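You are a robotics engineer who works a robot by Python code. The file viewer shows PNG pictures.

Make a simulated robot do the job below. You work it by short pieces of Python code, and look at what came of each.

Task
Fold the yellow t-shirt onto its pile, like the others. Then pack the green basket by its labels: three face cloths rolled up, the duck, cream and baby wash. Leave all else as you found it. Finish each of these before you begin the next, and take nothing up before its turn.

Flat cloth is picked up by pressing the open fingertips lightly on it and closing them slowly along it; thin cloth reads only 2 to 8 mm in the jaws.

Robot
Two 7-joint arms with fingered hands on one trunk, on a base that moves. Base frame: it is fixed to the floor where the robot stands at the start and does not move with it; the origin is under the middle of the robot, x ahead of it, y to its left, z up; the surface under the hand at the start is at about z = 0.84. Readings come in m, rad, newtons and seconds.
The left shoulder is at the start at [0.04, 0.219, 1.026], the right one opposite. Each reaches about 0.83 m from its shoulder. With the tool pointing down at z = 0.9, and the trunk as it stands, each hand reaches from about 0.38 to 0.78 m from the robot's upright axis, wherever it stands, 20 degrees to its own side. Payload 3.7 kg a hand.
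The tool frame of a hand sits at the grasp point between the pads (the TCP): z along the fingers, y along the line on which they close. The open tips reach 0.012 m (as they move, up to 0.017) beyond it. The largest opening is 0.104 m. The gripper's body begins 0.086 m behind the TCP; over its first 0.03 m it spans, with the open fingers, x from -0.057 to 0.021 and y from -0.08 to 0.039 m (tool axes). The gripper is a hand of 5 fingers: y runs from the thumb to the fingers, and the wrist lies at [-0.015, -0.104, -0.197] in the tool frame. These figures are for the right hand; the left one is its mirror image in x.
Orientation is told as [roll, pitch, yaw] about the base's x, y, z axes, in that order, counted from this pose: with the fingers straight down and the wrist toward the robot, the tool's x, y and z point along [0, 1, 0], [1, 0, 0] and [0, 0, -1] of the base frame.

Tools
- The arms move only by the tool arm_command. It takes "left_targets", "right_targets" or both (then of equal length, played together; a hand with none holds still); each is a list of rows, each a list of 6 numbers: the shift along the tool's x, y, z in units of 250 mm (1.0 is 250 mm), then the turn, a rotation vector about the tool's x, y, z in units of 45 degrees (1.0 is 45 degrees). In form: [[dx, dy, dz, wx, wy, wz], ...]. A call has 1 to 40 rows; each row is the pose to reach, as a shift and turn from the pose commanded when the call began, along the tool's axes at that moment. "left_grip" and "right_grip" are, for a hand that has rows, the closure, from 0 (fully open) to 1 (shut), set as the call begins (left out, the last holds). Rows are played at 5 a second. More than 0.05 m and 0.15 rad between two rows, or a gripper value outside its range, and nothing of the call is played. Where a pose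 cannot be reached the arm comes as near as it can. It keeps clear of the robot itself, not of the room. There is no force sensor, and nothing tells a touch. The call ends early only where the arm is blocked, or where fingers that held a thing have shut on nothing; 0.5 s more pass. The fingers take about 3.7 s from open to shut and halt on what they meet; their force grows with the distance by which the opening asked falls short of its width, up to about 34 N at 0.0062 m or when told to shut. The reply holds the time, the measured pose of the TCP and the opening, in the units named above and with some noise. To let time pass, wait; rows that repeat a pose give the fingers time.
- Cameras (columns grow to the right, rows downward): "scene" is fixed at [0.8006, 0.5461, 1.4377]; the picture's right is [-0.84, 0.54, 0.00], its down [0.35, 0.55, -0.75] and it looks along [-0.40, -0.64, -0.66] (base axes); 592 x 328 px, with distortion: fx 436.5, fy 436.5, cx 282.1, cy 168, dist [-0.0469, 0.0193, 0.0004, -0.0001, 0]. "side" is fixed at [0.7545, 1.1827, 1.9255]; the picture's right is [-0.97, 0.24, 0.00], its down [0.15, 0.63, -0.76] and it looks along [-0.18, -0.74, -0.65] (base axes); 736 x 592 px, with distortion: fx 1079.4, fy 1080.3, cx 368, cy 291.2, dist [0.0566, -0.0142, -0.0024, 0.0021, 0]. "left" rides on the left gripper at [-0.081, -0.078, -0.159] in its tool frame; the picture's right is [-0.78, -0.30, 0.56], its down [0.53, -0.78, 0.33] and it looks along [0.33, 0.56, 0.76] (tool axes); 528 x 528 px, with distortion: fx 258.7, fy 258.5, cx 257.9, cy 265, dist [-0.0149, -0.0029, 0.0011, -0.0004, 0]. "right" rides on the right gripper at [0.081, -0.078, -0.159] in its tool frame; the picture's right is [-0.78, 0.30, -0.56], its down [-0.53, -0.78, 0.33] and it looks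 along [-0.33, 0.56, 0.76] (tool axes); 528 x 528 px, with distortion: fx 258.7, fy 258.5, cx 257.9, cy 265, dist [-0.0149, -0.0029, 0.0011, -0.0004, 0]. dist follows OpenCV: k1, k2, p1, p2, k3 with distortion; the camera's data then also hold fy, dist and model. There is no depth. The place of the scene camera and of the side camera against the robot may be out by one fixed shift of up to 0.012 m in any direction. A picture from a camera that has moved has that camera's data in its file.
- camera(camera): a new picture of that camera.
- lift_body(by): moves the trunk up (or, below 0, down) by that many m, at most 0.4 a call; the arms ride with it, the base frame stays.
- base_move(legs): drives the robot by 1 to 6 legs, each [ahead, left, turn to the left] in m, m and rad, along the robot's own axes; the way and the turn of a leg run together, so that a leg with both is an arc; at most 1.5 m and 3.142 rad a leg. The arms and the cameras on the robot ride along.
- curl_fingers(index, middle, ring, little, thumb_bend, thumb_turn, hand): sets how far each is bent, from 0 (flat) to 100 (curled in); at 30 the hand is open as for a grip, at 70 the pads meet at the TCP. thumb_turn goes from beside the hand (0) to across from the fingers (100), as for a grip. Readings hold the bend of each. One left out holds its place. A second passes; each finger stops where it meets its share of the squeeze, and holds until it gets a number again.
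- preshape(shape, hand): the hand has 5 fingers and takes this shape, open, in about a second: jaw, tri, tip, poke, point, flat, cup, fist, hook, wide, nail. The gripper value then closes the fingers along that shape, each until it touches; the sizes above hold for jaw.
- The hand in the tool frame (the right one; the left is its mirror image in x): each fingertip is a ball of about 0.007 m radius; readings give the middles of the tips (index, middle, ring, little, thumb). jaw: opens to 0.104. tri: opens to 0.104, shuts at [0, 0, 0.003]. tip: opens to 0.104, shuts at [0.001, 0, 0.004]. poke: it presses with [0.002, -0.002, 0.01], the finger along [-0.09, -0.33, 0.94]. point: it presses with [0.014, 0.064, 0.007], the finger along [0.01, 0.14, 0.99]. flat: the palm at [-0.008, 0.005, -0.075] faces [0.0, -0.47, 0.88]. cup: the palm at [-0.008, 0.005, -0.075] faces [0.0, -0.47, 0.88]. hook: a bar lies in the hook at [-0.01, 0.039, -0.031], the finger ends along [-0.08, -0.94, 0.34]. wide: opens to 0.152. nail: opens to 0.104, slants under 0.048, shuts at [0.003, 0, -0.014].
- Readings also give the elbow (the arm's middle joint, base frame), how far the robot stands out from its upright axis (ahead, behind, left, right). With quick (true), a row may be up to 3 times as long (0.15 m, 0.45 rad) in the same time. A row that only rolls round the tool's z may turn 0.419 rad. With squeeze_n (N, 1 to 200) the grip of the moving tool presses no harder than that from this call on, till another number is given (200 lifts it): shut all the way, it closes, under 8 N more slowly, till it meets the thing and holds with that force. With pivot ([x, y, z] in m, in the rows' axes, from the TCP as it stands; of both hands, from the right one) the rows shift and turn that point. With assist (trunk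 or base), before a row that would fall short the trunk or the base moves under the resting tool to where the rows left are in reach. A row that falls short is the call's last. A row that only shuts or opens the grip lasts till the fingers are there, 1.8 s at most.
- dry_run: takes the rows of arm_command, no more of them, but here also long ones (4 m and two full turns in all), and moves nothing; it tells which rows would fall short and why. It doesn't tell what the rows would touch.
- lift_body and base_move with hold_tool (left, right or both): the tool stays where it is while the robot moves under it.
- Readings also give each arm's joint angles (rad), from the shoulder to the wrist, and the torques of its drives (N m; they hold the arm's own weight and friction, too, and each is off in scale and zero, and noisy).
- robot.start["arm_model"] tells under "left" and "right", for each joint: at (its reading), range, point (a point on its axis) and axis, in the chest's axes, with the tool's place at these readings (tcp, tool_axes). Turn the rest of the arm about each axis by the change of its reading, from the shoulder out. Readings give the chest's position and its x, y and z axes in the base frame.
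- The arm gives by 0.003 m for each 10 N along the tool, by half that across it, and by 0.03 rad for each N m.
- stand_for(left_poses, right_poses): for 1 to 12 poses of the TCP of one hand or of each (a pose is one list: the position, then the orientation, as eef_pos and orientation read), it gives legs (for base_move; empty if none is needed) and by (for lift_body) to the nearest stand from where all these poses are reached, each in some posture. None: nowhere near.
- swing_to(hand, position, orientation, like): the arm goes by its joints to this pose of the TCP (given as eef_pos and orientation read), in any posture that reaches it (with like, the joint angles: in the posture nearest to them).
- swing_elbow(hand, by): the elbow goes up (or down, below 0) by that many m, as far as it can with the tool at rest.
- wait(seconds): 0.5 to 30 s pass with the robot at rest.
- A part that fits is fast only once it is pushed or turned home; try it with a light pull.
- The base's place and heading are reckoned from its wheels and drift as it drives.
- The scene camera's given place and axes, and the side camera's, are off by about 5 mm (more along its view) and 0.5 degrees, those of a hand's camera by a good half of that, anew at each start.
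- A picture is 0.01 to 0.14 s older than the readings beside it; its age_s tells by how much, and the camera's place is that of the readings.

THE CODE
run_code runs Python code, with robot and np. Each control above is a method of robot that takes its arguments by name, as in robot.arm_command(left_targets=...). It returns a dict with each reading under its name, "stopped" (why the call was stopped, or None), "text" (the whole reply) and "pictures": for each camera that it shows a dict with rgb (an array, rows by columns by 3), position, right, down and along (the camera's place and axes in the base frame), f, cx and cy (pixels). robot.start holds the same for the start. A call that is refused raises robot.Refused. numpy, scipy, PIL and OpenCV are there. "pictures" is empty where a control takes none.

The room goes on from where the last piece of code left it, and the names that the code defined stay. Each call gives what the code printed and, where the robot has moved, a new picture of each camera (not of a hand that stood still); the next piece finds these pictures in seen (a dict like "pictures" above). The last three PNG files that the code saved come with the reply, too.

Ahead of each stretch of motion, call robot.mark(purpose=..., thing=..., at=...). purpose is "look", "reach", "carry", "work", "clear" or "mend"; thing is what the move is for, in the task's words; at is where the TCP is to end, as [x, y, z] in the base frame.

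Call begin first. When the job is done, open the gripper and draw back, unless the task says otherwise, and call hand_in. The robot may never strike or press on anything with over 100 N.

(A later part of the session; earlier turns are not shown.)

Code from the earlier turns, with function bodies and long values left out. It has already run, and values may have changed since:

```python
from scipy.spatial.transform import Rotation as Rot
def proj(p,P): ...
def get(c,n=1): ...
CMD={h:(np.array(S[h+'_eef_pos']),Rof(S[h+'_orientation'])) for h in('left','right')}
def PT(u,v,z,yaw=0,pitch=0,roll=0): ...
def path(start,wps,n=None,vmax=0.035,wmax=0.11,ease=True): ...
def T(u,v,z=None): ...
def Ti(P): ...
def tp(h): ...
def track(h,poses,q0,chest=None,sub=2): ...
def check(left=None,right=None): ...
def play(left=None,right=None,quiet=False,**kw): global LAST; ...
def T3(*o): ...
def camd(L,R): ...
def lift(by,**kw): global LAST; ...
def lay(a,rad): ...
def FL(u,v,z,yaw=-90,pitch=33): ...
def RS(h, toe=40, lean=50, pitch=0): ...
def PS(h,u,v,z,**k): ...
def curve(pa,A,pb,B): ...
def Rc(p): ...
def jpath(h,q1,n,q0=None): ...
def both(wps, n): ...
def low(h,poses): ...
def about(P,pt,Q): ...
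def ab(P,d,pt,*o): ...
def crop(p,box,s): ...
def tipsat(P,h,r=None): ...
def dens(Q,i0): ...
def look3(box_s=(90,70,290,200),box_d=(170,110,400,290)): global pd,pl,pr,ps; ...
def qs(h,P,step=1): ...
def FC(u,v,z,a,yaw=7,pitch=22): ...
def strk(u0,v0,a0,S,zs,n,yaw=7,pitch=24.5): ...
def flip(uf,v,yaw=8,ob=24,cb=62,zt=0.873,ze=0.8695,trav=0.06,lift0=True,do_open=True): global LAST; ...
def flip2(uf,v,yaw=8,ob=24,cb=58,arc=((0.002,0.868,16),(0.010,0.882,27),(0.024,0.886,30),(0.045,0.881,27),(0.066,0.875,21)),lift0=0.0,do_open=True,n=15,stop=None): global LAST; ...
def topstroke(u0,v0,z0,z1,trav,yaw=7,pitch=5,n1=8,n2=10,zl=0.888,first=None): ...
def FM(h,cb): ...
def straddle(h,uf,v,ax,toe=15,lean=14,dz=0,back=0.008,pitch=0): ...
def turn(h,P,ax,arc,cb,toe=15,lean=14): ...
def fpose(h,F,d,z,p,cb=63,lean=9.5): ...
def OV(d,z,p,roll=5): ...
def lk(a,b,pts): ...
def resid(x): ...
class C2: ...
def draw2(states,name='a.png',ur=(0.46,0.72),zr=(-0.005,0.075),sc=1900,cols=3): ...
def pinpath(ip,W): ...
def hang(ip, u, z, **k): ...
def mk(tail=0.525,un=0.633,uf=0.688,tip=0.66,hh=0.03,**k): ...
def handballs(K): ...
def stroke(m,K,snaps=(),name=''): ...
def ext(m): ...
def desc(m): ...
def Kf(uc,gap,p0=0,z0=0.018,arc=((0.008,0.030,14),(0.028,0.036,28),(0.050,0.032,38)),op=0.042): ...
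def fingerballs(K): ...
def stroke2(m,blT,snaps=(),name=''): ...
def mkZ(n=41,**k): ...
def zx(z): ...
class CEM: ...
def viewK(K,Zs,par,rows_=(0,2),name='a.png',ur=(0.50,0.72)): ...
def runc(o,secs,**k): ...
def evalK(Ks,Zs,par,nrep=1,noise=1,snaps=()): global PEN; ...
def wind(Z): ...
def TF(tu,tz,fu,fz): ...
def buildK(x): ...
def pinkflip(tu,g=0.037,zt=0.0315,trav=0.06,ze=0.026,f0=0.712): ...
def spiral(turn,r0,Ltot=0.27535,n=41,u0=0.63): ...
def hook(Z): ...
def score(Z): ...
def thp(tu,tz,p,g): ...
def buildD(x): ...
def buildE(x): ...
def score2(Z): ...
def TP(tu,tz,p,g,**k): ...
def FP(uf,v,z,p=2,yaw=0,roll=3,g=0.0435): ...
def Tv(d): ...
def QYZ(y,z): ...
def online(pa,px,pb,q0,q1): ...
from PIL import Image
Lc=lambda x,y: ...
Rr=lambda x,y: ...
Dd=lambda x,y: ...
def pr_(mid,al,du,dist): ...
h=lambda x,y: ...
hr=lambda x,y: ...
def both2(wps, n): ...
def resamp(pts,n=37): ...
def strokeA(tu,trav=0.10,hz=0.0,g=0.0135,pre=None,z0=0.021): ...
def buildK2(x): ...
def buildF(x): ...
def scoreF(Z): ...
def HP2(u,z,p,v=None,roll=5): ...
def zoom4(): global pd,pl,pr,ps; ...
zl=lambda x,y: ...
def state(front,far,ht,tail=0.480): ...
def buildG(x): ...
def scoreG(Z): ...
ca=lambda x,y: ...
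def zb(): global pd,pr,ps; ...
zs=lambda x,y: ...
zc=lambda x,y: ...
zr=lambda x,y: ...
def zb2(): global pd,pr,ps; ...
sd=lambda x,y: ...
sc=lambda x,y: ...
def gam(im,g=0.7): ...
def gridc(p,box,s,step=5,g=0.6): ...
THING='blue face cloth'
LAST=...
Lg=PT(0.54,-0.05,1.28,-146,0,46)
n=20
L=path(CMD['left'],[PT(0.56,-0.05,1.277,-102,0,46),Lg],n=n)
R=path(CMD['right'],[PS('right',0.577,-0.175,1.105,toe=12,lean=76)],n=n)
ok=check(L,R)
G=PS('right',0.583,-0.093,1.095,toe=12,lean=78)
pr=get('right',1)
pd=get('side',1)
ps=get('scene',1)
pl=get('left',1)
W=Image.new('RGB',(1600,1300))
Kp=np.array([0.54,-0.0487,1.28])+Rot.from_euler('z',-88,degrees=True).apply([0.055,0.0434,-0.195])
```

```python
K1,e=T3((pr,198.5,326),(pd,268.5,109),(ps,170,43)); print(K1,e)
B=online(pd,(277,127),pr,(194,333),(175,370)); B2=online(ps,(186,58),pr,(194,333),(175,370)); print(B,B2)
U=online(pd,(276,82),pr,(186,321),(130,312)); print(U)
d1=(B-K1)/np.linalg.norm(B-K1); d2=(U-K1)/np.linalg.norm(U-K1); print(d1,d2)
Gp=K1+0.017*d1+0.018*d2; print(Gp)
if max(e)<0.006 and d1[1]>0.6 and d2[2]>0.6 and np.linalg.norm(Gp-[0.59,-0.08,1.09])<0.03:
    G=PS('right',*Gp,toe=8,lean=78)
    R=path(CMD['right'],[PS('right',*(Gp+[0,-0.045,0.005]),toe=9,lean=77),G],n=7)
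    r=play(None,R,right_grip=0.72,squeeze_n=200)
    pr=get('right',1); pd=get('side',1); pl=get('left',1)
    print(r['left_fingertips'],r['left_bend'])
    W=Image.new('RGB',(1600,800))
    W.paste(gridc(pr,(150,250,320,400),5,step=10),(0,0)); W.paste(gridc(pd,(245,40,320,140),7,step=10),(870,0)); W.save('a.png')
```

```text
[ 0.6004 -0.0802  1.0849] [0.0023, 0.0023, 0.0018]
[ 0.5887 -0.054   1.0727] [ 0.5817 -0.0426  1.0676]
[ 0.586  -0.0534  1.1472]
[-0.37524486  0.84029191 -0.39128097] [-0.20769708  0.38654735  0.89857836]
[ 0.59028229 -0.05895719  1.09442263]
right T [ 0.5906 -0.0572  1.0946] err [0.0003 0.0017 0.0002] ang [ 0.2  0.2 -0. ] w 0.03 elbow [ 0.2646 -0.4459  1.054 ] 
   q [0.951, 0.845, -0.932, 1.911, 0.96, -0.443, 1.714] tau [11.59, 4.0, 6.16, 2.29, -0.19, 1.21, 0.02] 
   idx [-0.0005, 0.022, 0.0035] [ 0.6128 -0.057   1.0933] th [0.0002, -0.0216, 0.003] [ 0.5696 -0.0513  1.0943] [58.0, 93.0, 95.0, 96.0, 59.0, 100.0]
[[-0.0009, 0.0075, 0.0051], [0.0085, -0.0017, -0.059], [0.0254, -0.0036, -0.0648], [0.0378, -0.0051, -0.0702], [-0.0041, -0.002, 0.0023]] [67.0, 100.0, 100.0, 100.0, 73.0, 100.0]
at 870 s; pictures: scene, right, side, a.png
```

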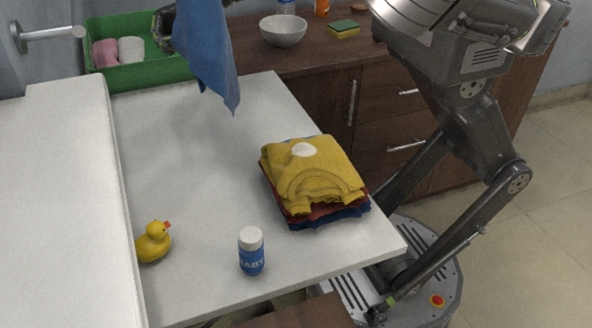

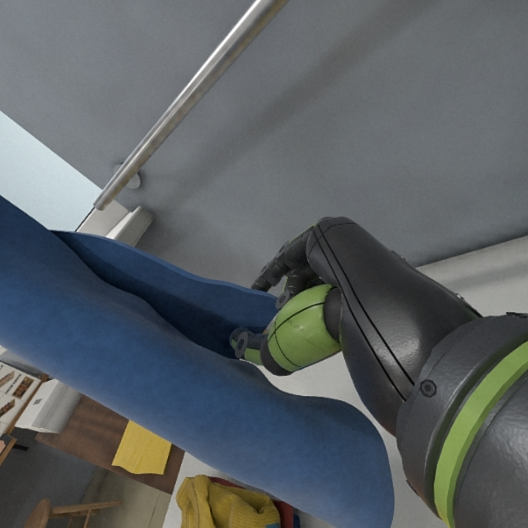

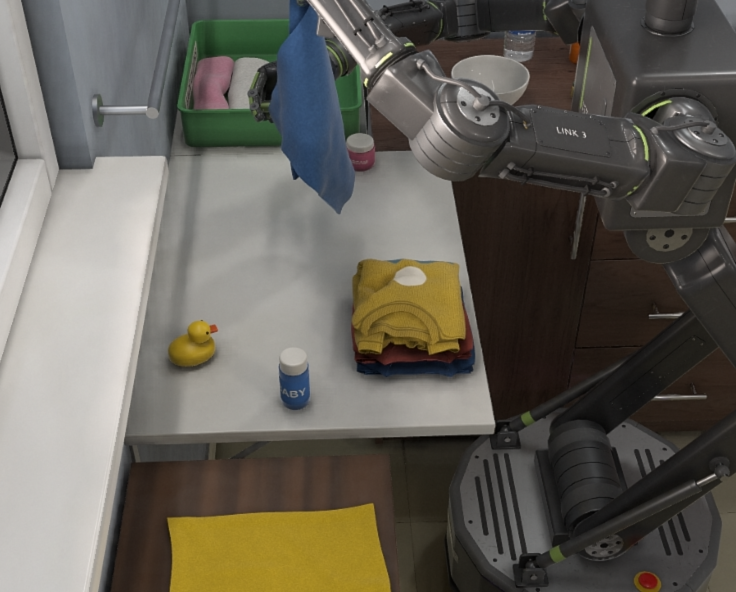

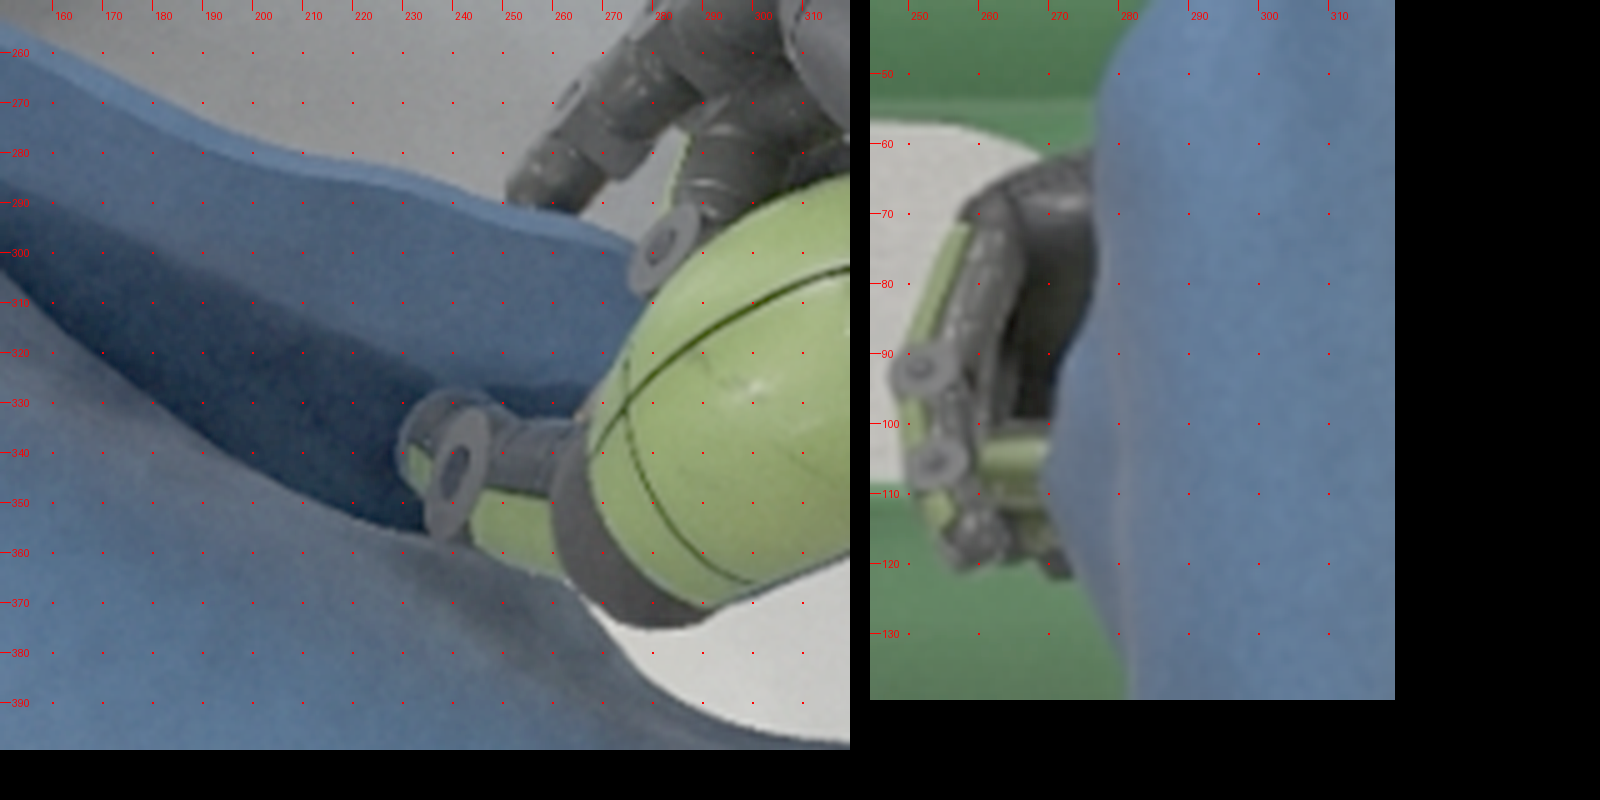

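```python
r=play(right=[CMD['right']]*7,right_grip=1,squeeze_n=200)
print(r['left_fingertips'],r['left_bend'])
pr=get('right',1); pd=get('side',1); pl=get('left',1)
W=Image.new('RGB',(1600,800))
W.paste(gridc(pr,(150,250,320,400),5,step=10),(0,0)); W.paste(gridc(pl,(230,270,340,360),6,step=10),(870,0)); W.save('a.png')
```

```text
right T [ 0.5906 -0.0573  1.0946] err [0.0003 0.0016 0.0002] ang [ 0.2  0.2 -0. ] w 0.0 elbow [ 0.2646 -0.4459  1.054 ] 
   q [0.951, 0.845, -0.932, 1.911, 0.96, -0.442, 1.714] tau [11.89, 3.59, 5.93, 2.16, -0.13, 1.2, -0.01] 
   idx [0.0004, 0.007, 0.0053] [ 0.5983 -0.0531  1.0939] th [0.0, -0.0068, 0.0039] [ 0.5844 -0.0526  1.0938] [66.0, 100.0, 100.0, 100.0, 70.0, 100.0]
[[-0.0009, 0.0075, 0.0051], [0.0085, -0.0017, -0.059], [0.0254, -0.0036, -0.0648], [0.0378, -0.0051, -0.0702], [-0.0041, -0.002, 0.0023]] [67.0, 100.0, 100.0, 100.0, 73.0, 100.0]
at 874 s; pictures: scene, right, side, a.png
```

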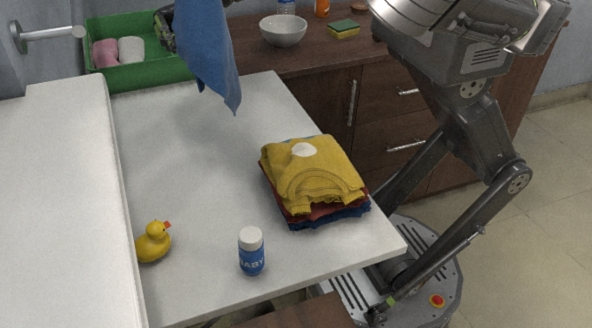

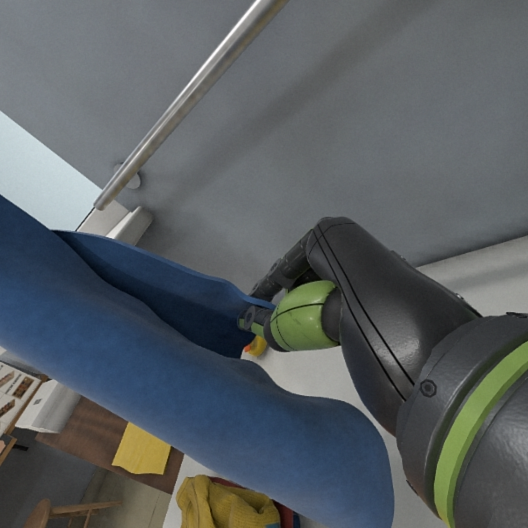

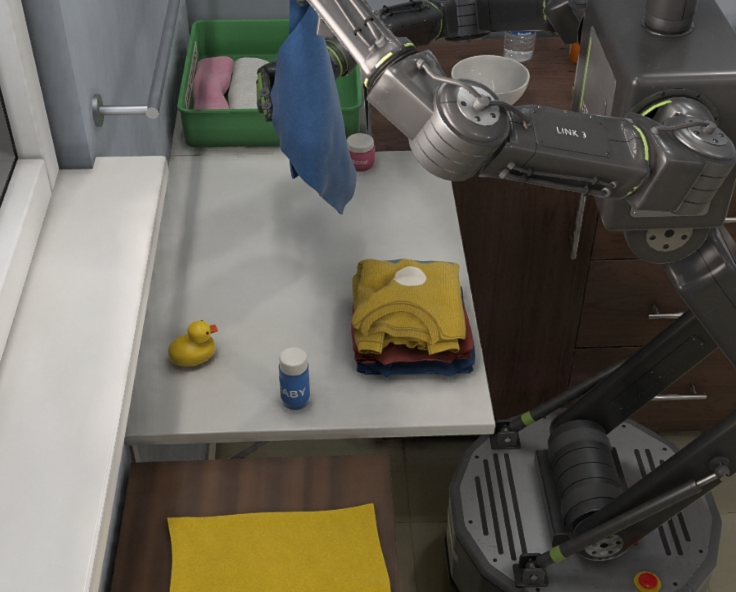

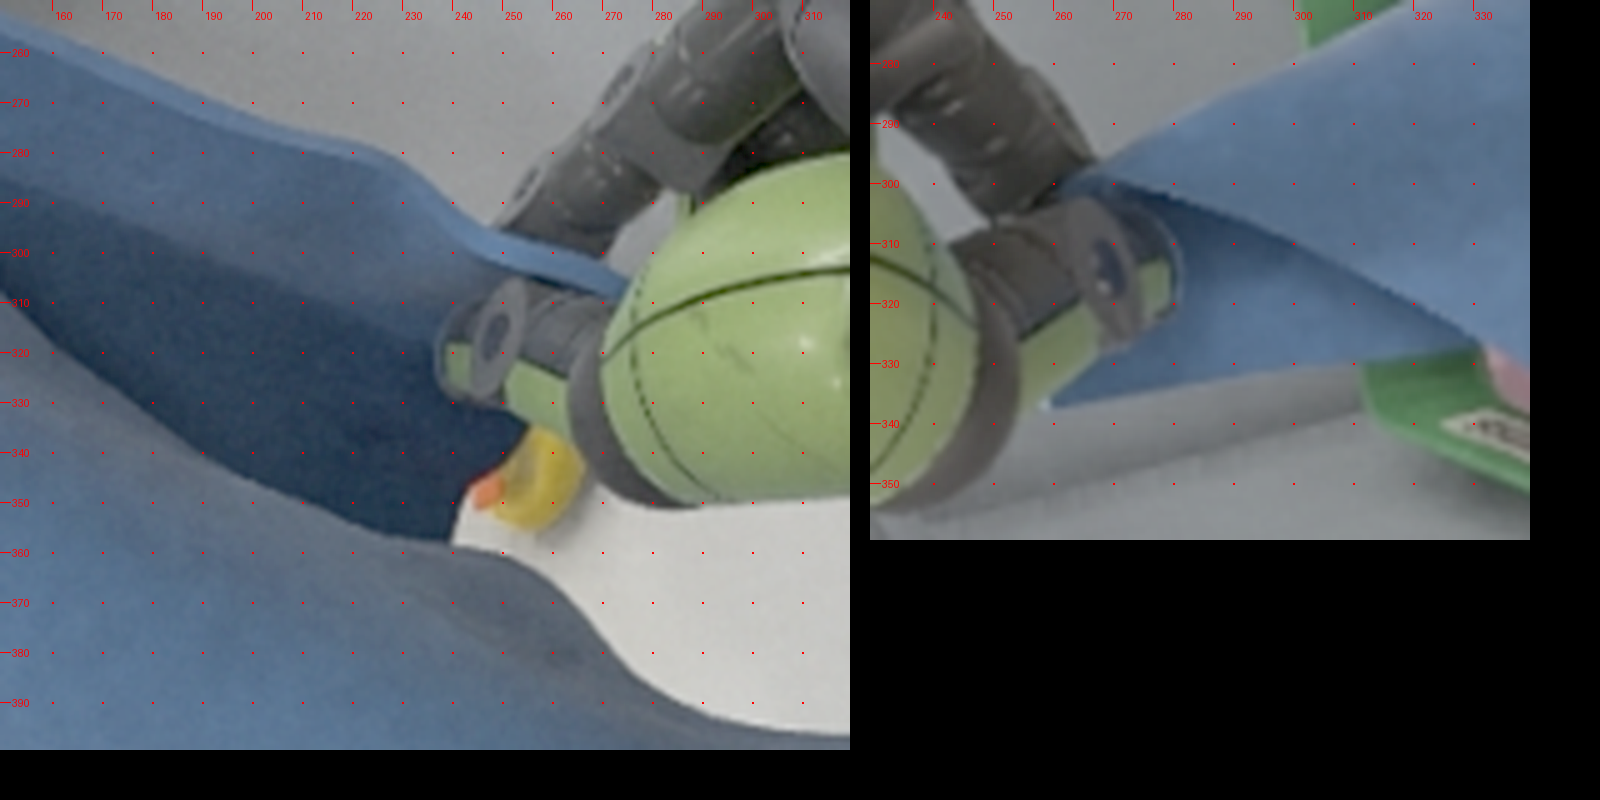

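```python
Lw=[];Rw=[]
for mid,al,du,dist,ly,lr,toe,lean in [((0.555,-0.085,1.19),55,-0.15,0.189,-148,44,9,58),((0.535,-0.105,1.18),27,-0.07,0.187,-150,42,10,37),((0.51,-0.113,1.15),0,0,0.185,-150,40,10,19)]:
    a,b=pr_(mid,al,du,dist); Lw.append(PT(*a,ly,0,lr)); Rw.append(PS('right',*b,toe=toe,lean=lean))
n=18
L=path(CMD['left'],Lw,n=n); R=path(CMD['right'],Rw,n=n)
dd=np.array([np.linalg.norm(a[0]-b[0]) for a,b in zip(L,R)])
ok=check(L,R); print(camd(L,R),dd.round(3))
if ok and dd.max()<0.198:
    robot.mark(purpose='mend',thing=THING,at=list(map(float,L[-1][0])))
    r=play(L,R,squeeze_n=200)
    look3((150,0,350,180),(220,0,440,280))
```

```text
left elbow lowest [0.3641 0.3433 1.2141] last [0.3641 0.3433 1.2141] v range 0.2907 0.3433 wrist last [0.5429 0.1315 1.3106] maxerr 0.0000 q [ 1.69  0.47 -1.3   1.39  2.36 -1.35 -1.88]
right elbow lowest [ 0.2615 -0.4578  1.0656] last [ 0.2571 -0.4834  1.1917] v range -0.4978 -0.4578 wrist last [ 0.3935 -0.2645  1.3316] maxerr 0.0000 q [ 1.63  1.02 -1.06  2.03  1.35 -1.54  1.25]
every row is in reach
[0.35 0.36 0.37 0.37 0.38 0.38 0.38 0.38 0.38 0.38 0.38 0.37 0.37 0.37
 0.36 0.36 0.35 0.35] [0.188 0.185 0.183 0.181 0.179 0.177 0.176 0.175 0.175 0.176 0.177 0.178
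 0.179 0.18  0.182 0.183 0.184 0.185]
left T [ 0.5102 -0.0198  1.1499] err [ 0.0002  0.0007 -0.0001] ang [0.1 0.1 0.1] w 0.0 elbow [0.3628 0.346  1.215 ] 
   q [1.696, 0.471, -1.307, 1.396, 2.36, -1.342, -1.869] tau [9.75, 2.25, 7.48, -0.41, 0.69, 0.01, -0.12] 
   idx [-0.0009, 0.0075, 0.0051] [ 0.505  -0.0258  1.1454] th [-0.0041, -0.002, 0.0023] [ 0.5111 -0.0174  1.1455] [67.0, 100.0, 100.0, 100.0, 73.0, 100.0]
right T [ 0.5103 -0.2024  1.1497] err [ 0.0003  0.0031 -0.0003] ang [-0.1  0.  -0.2] w 0.0 elbow [ 0.257  -0.4801  1.1919] 
   q [1.621, 1.016, -1.052, 2.033, 1.342, -1.548, 1.264] tau [11.39, 2.22, 5.72, -2.53, -0.97, 0.07, -0.06] 
   idx [0.0009, 0.007, 0.005] [ 0.5176 -0.2012  1.1453] th [0.0002, -0.0053, 0.0032] [ 0.5053 -0.2002  1.1467] [66.0, 100.0, 100.0, 100.0, 70.0, 100.0]
at 878 s; pictures: scene, right, left, side, h.png, s.png
```

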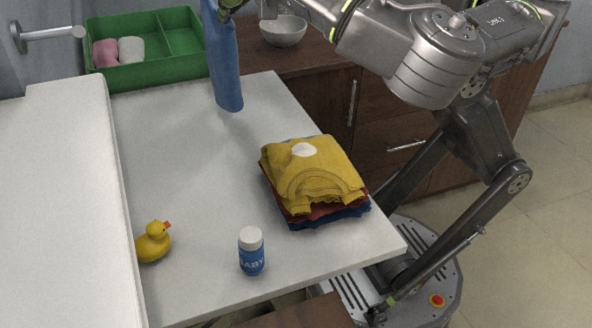

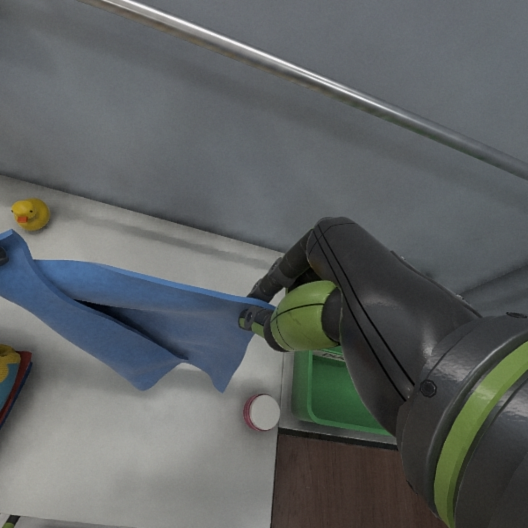

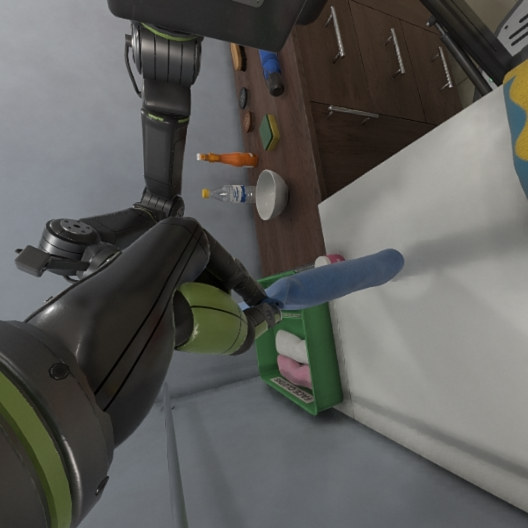

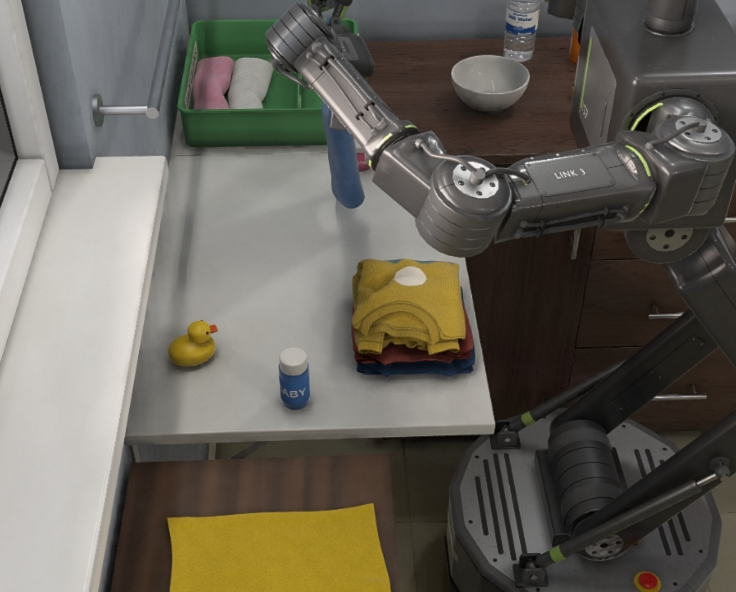

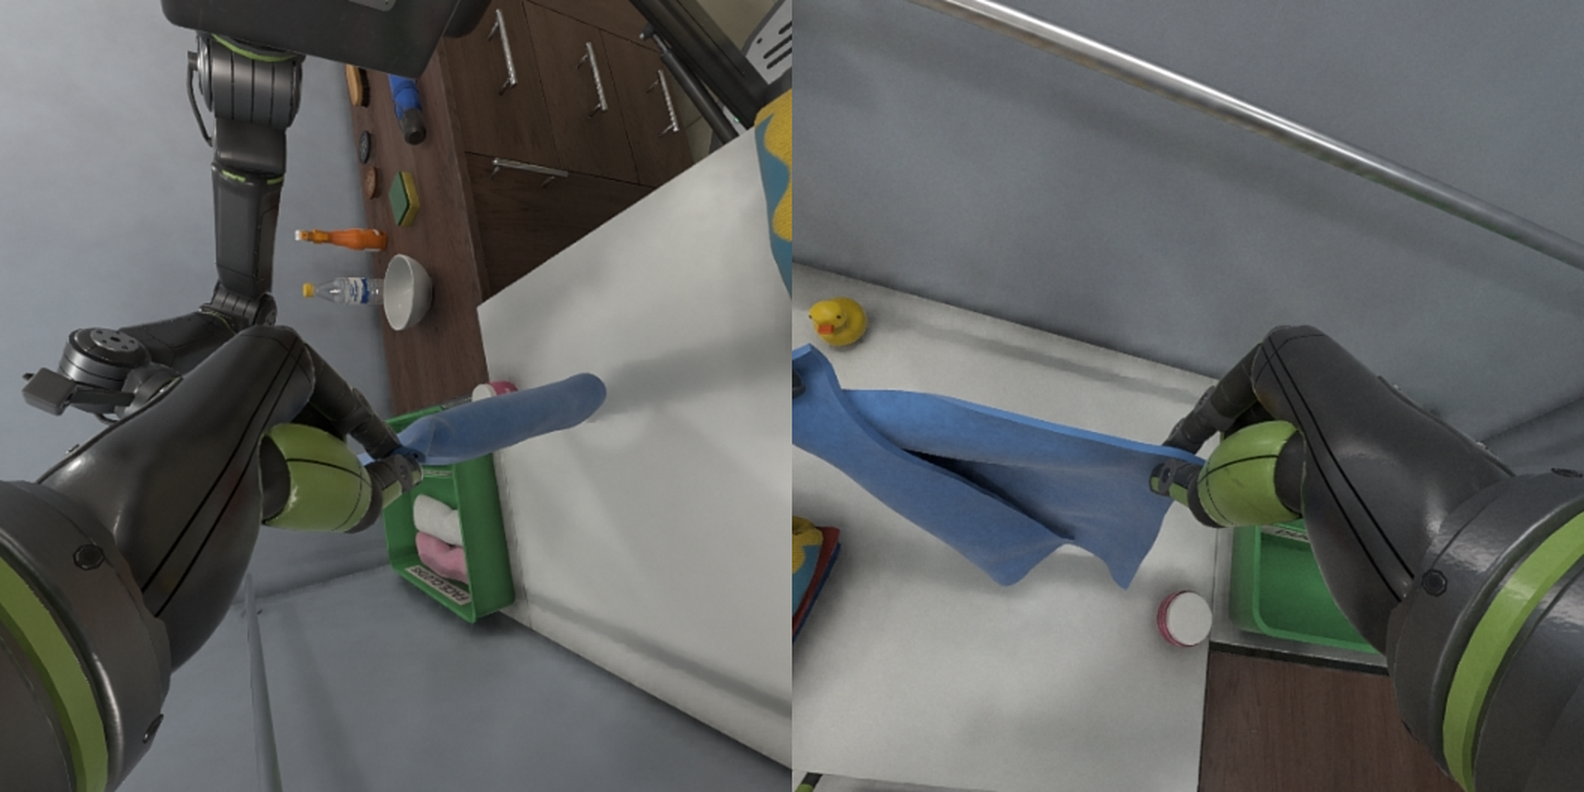

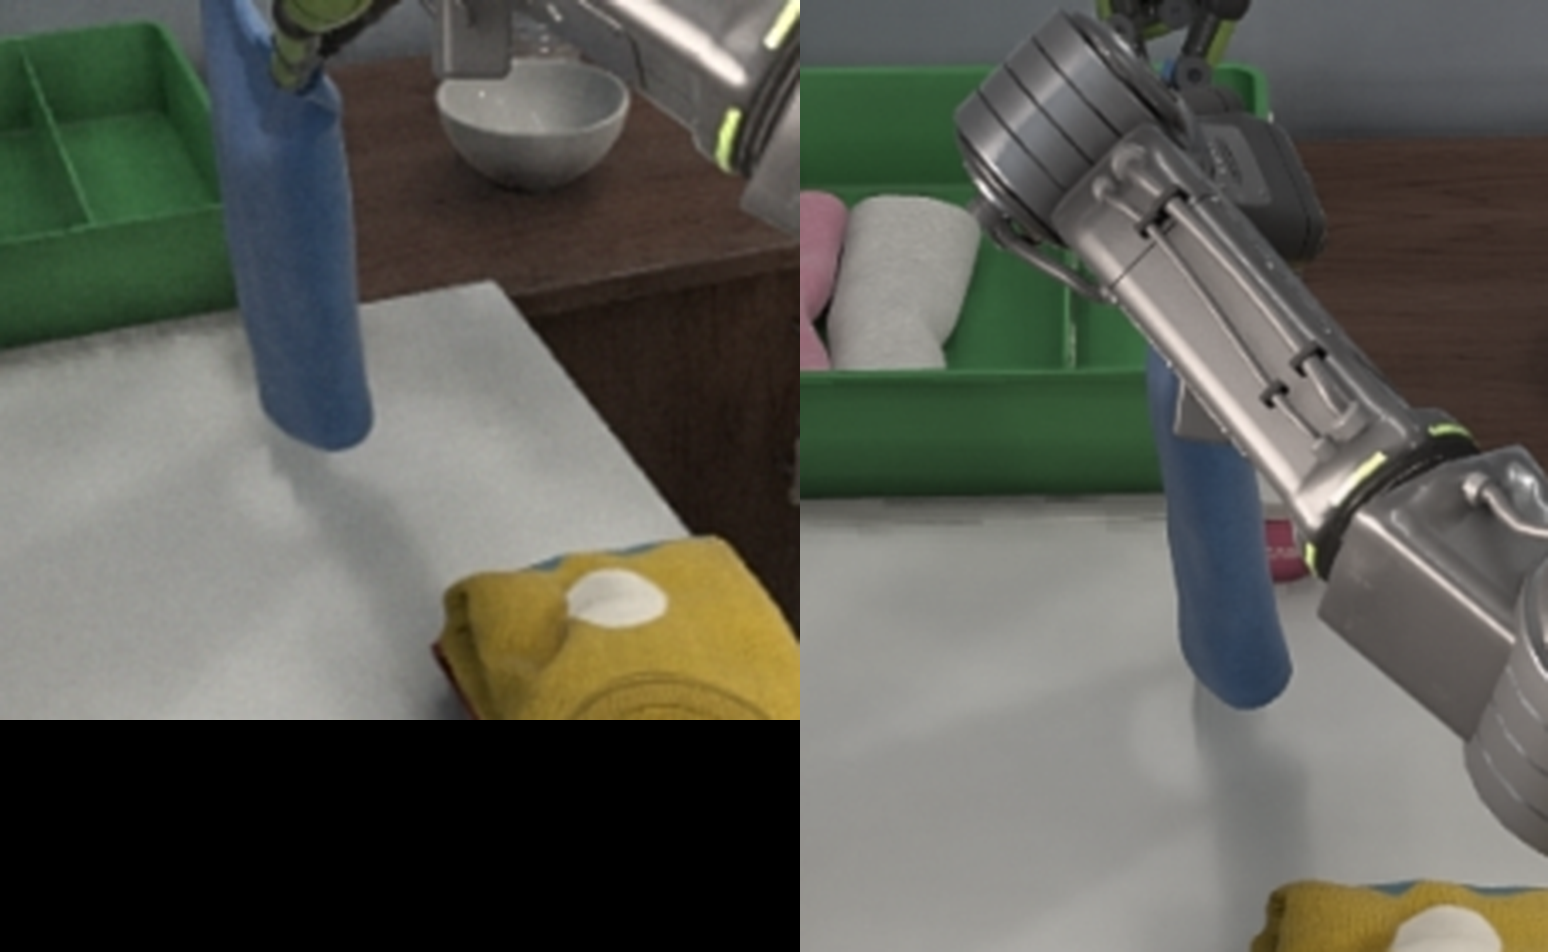

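```python
Rw=[PT(0.525,-0.185,1.205,10,0,-10),PT(0.545,-0.155,1.255,30,0,-35),PT(0.56,-0.13,1.28,45,0,-55)]
Lw=[PT(0.51,-0.012,1.14,-152,0,42),PT(0.515,-0.03,1.122,-154,0,46),PT(0.525,-0.058,1.112,-155,0,50)]
n=18
L=path(CMD['left'],Lw,n=n); R=path(CMD['right'],Rw,n=n)
# keep the pinches 0.184 apart
L=[(b[0]+(a[0]-b[0])*0.185/np.linalg.norm(a[0]-b[0]),a[1]) for a,b in zip(L,R)]
ok=check(L,R); print(camd(L,R))
qs('right',R,4); qs('left',L,4)
for P in [PT(0.56,-0.13,1.28,-30,0,-55),PT(0.55,-0.18,1.28,-40,0,-45),PT(0.56,-0.13,1.28,140,0,-55)]:
    o=track('right',R+path(R[-1],[P]),LAST['right_joint angles'],None); print(o[-1][0].round(2),max(x[2] for x in o))
```

```text
left elbow lowest [0.3736 0.3265 1.1731] last [0.3736 0.3265 1.1731] v range 0.3265 0.3525 wrist last [0.5602 0.1138 1.2512] maxerr 0.0000 q [ 1.55  0.41 -1.27  1.35  2.34 -1.25 -2.11]
right elbow lowest [ 0.2668 -0.476   1.1968] last [ 0.3286 -0.3661  1.3028] v range -0.476 -0.366 wrist last [ 0.378  -0.0957  1.4054] maxerr 0.0000 q [ 2.03  0.53 -1.33  1.84  1.01 -1.65  0.08]
every row is in reach
[0.35 0.34 0.34 0.33 0.33 0.32 0.32 0.31 0.31 0.31 0.3  0.3  0.3  0.29
 0.29 0.29 0.29 0.28]
[ 1.65  0.98 -1.06  2.    1.34 -1.58  1.19] [ 0.27 -0.48  1.2 ] 0.0
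[ 1.78  0.82 -1.12  1.87  1.33 -1.73  0.93] [ 0.3  -0.44  1.23] 0.0
[ 1.91  0.65 -1.2   1.77  1.26 -1.81  0.6 ] [ 0.32 -0.4   1.27] 0.0
[ 2.    0.55 -1.27  1.74  1.16 -1.78  0.3 ] [ 0.33 -0.37  1.29] 0.0
[ 2.03  0.53 -1.32  1.82  1.04 -1.68  0.12] [ 0.33 -0.37  1.3 ] 0.0
[ 1.69  0.48 -1.3   1.4   2.36 -1.35 -1.89] [0.36 0.35 1.21] 0.0
[ 1.65  0.5  -1.29  1.41  2.36 -1.34 -1.95] [0.36 0.35 1.2 ] 0.0
[ 1.6   0.5  -1.28  1.42  2.36 -1.31 -2.02] [0.36 0.35 1.19] 0.0
[ 1.57  0.46 -1.28  1.39  2.35 -1.28 -2.07] [0.37 0.34 1.18] 0.0
[ 1.55  0.42 -1.27  1.36  2.34 -1.26 -2.11] [0.37 0.33 1.17] 0.0
[ 2.26 -0.27 -2.33  0.63  1.58 -2.01  0.52] 0.007639844957158343
[ 2.35 -0.12 -2.37  0.78  1.73 -2.01  0.74] 0.005351946718526291
[ 1.68  0.65 -0.88  1.19  2.27 -1.59 -1.91] 1.3349338088897695e-05
at 878 s; pictures: scene, side
```

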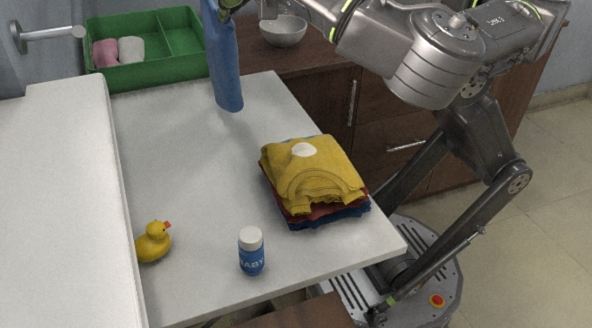

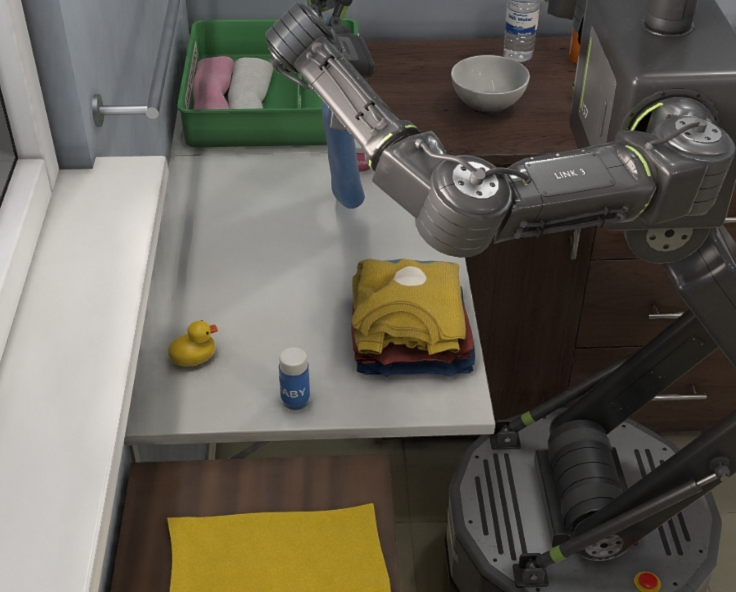

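```python
robot.mark(purpose='mend',thing=THING,at=list(map(float,R[-1][0])))
r=play(L,R,squeeze_n=200)
look3((130,0,330,180),(220,0,440,280))
```

```text
left T [ 0.5258 -0.0571  1.1192] err [0.0006 0.0013 0.0062] ang [-0.6  0.   0.2] w 0.0 elbow [0.3722 0.3298 1.1749] 
   q [1.552, 0.417, -1.26, 1.363, 2.342, -1.248, -2.101] tau [7.22, 0.92, 2.19, 1.23, -0.51, -1.26, 0.07] 
   idx [-0.0007, 0.0056, 0.0052] [ 0.5223 -0.0627  1.1154] th [-0.0051, -0.0023, 0.0022] [ 0.5272 -0.0547  1.1139] [67.0, 100.0, 100.0, 100.0, 73.0, 100.0]
right T [ 0.5591 -0.1271  1.2759] err [-0.0009  0.0029 -0.0041] ang [-0.1  0.7 -0.1] w 0.0 elbow [ 0.3257 -0.3634  1.3068] 
   q [2.044, 0.532, -1.344, 1.85, 1.028, -1.653, 0.089] tau [17.51, 1.98, 7.71, -4.67, -3.48, 0.28, -0.26] 
   idx [0.0009, 0.007, 0.005] [ 0.5666 -0.1247  1.2722] th [0.0012, -0.0044, 0.0029] [ 0.5572 -0.1314  1.2733] [65.0, 100.0, 100.0, 100.0, 70.0, 100.0]
at 885 s; pictures: scene, right, left, side, h.png, s.png
```

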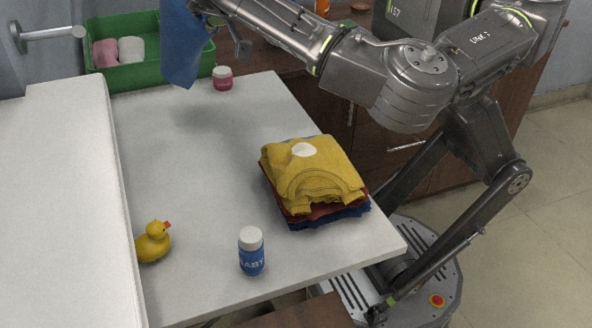

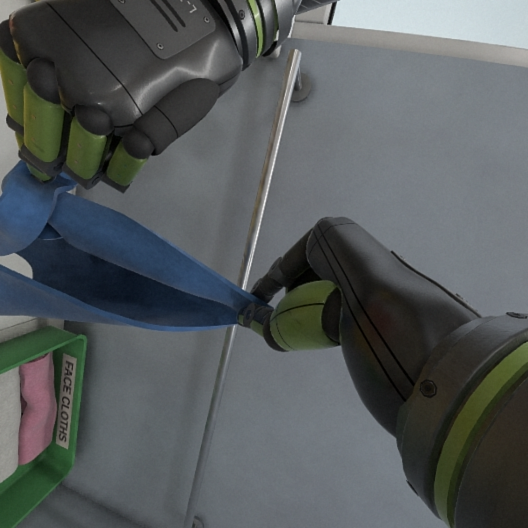

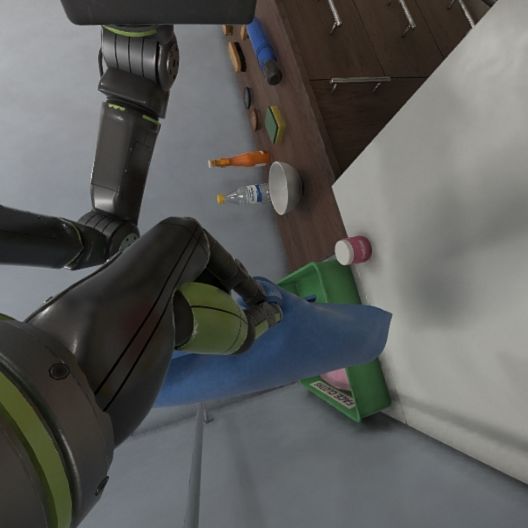

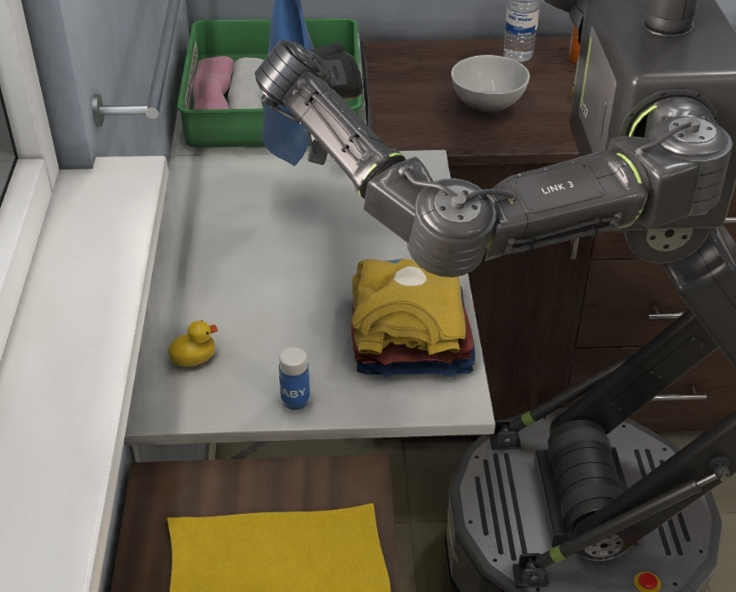

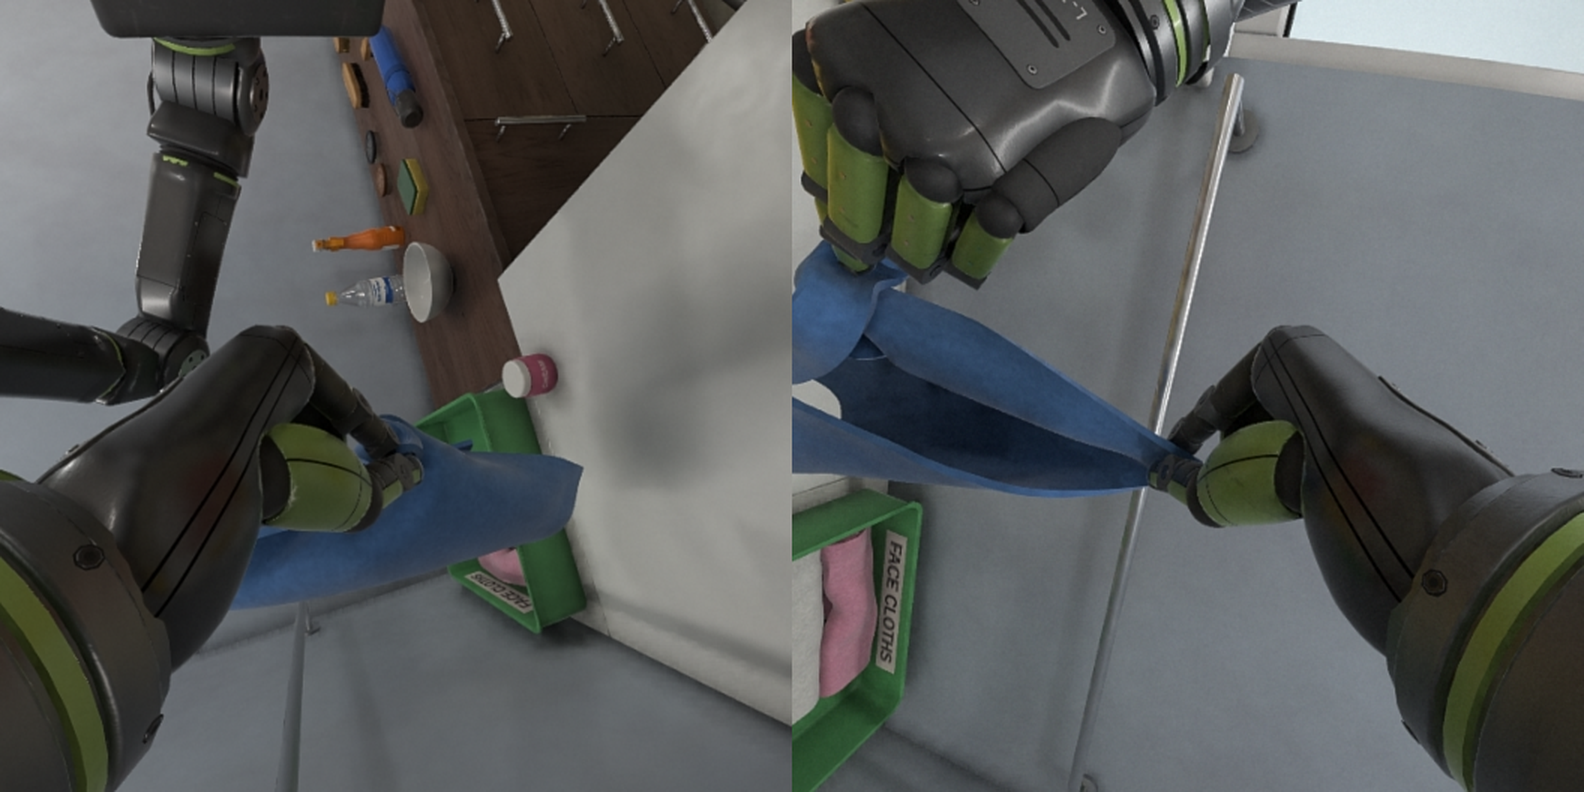

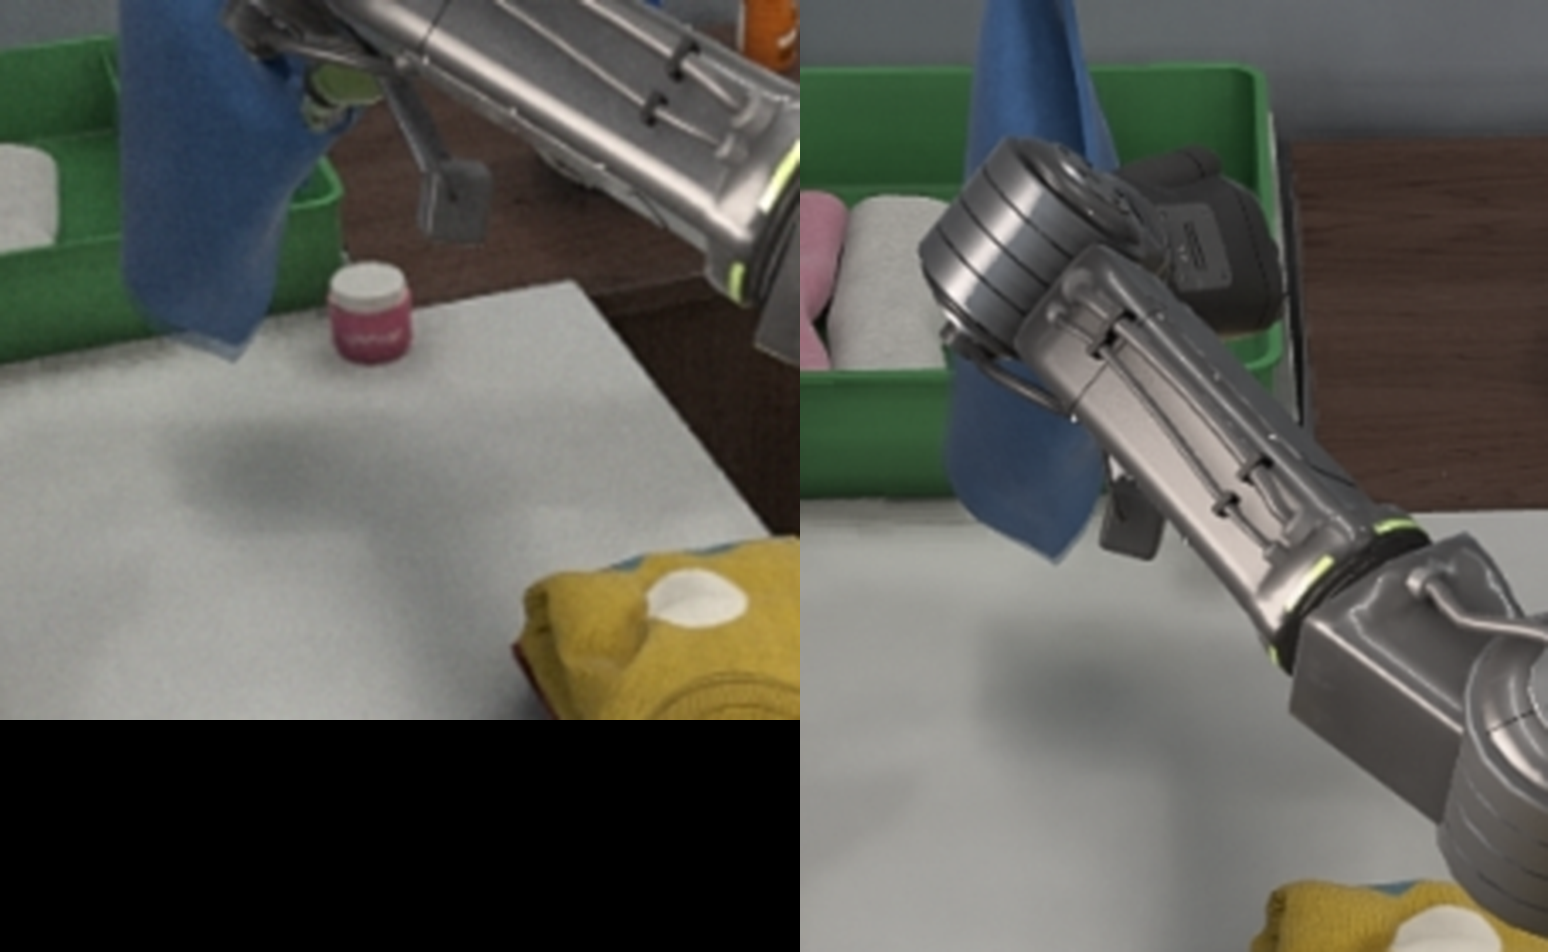

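```python
P0=CMD['left']
P1=(P0[0]+np.array([0,0,0.012]),P0[1])
P2=PT(0.505,0.01,1.15,-148,0,46)
robot.mark(purpose='mend',thing=THING,at=list(map(float,P2[0])))
L=[P1]*3+path(P1,[P2],n=7)
r=play(L,None,left_grip=0.68)
look3((130,0,330,180),(220,0,440,280))
```

```text
left T [0.5047 0.0107 1.1499] err [-0.0003  0.0007 -0.0001] ang [ 0.  -0.1 -0. ] w 0.0355 elbow [0.3424 0.3872 1.1959] 
   q [1.621, 0.616, -1.239, 1.55, 2.339, -1.264, -1.902] tau [9.64, -0.33, 7.89, 0.07, 1.01, 0.61, -0.2] 
   idx [-0.0003, 0.0242, 0.0041] [ 0.4856 -0.0044  1.1468] th [-0.0007, -0.0249, 0.0028] [0.5266 0.0226 1.1475] [57.0, 93.0, 95.0, 96.0, 56.0, 100.0]
at 891 s; pictures: scene, right, left, side, h.png, s.png
```

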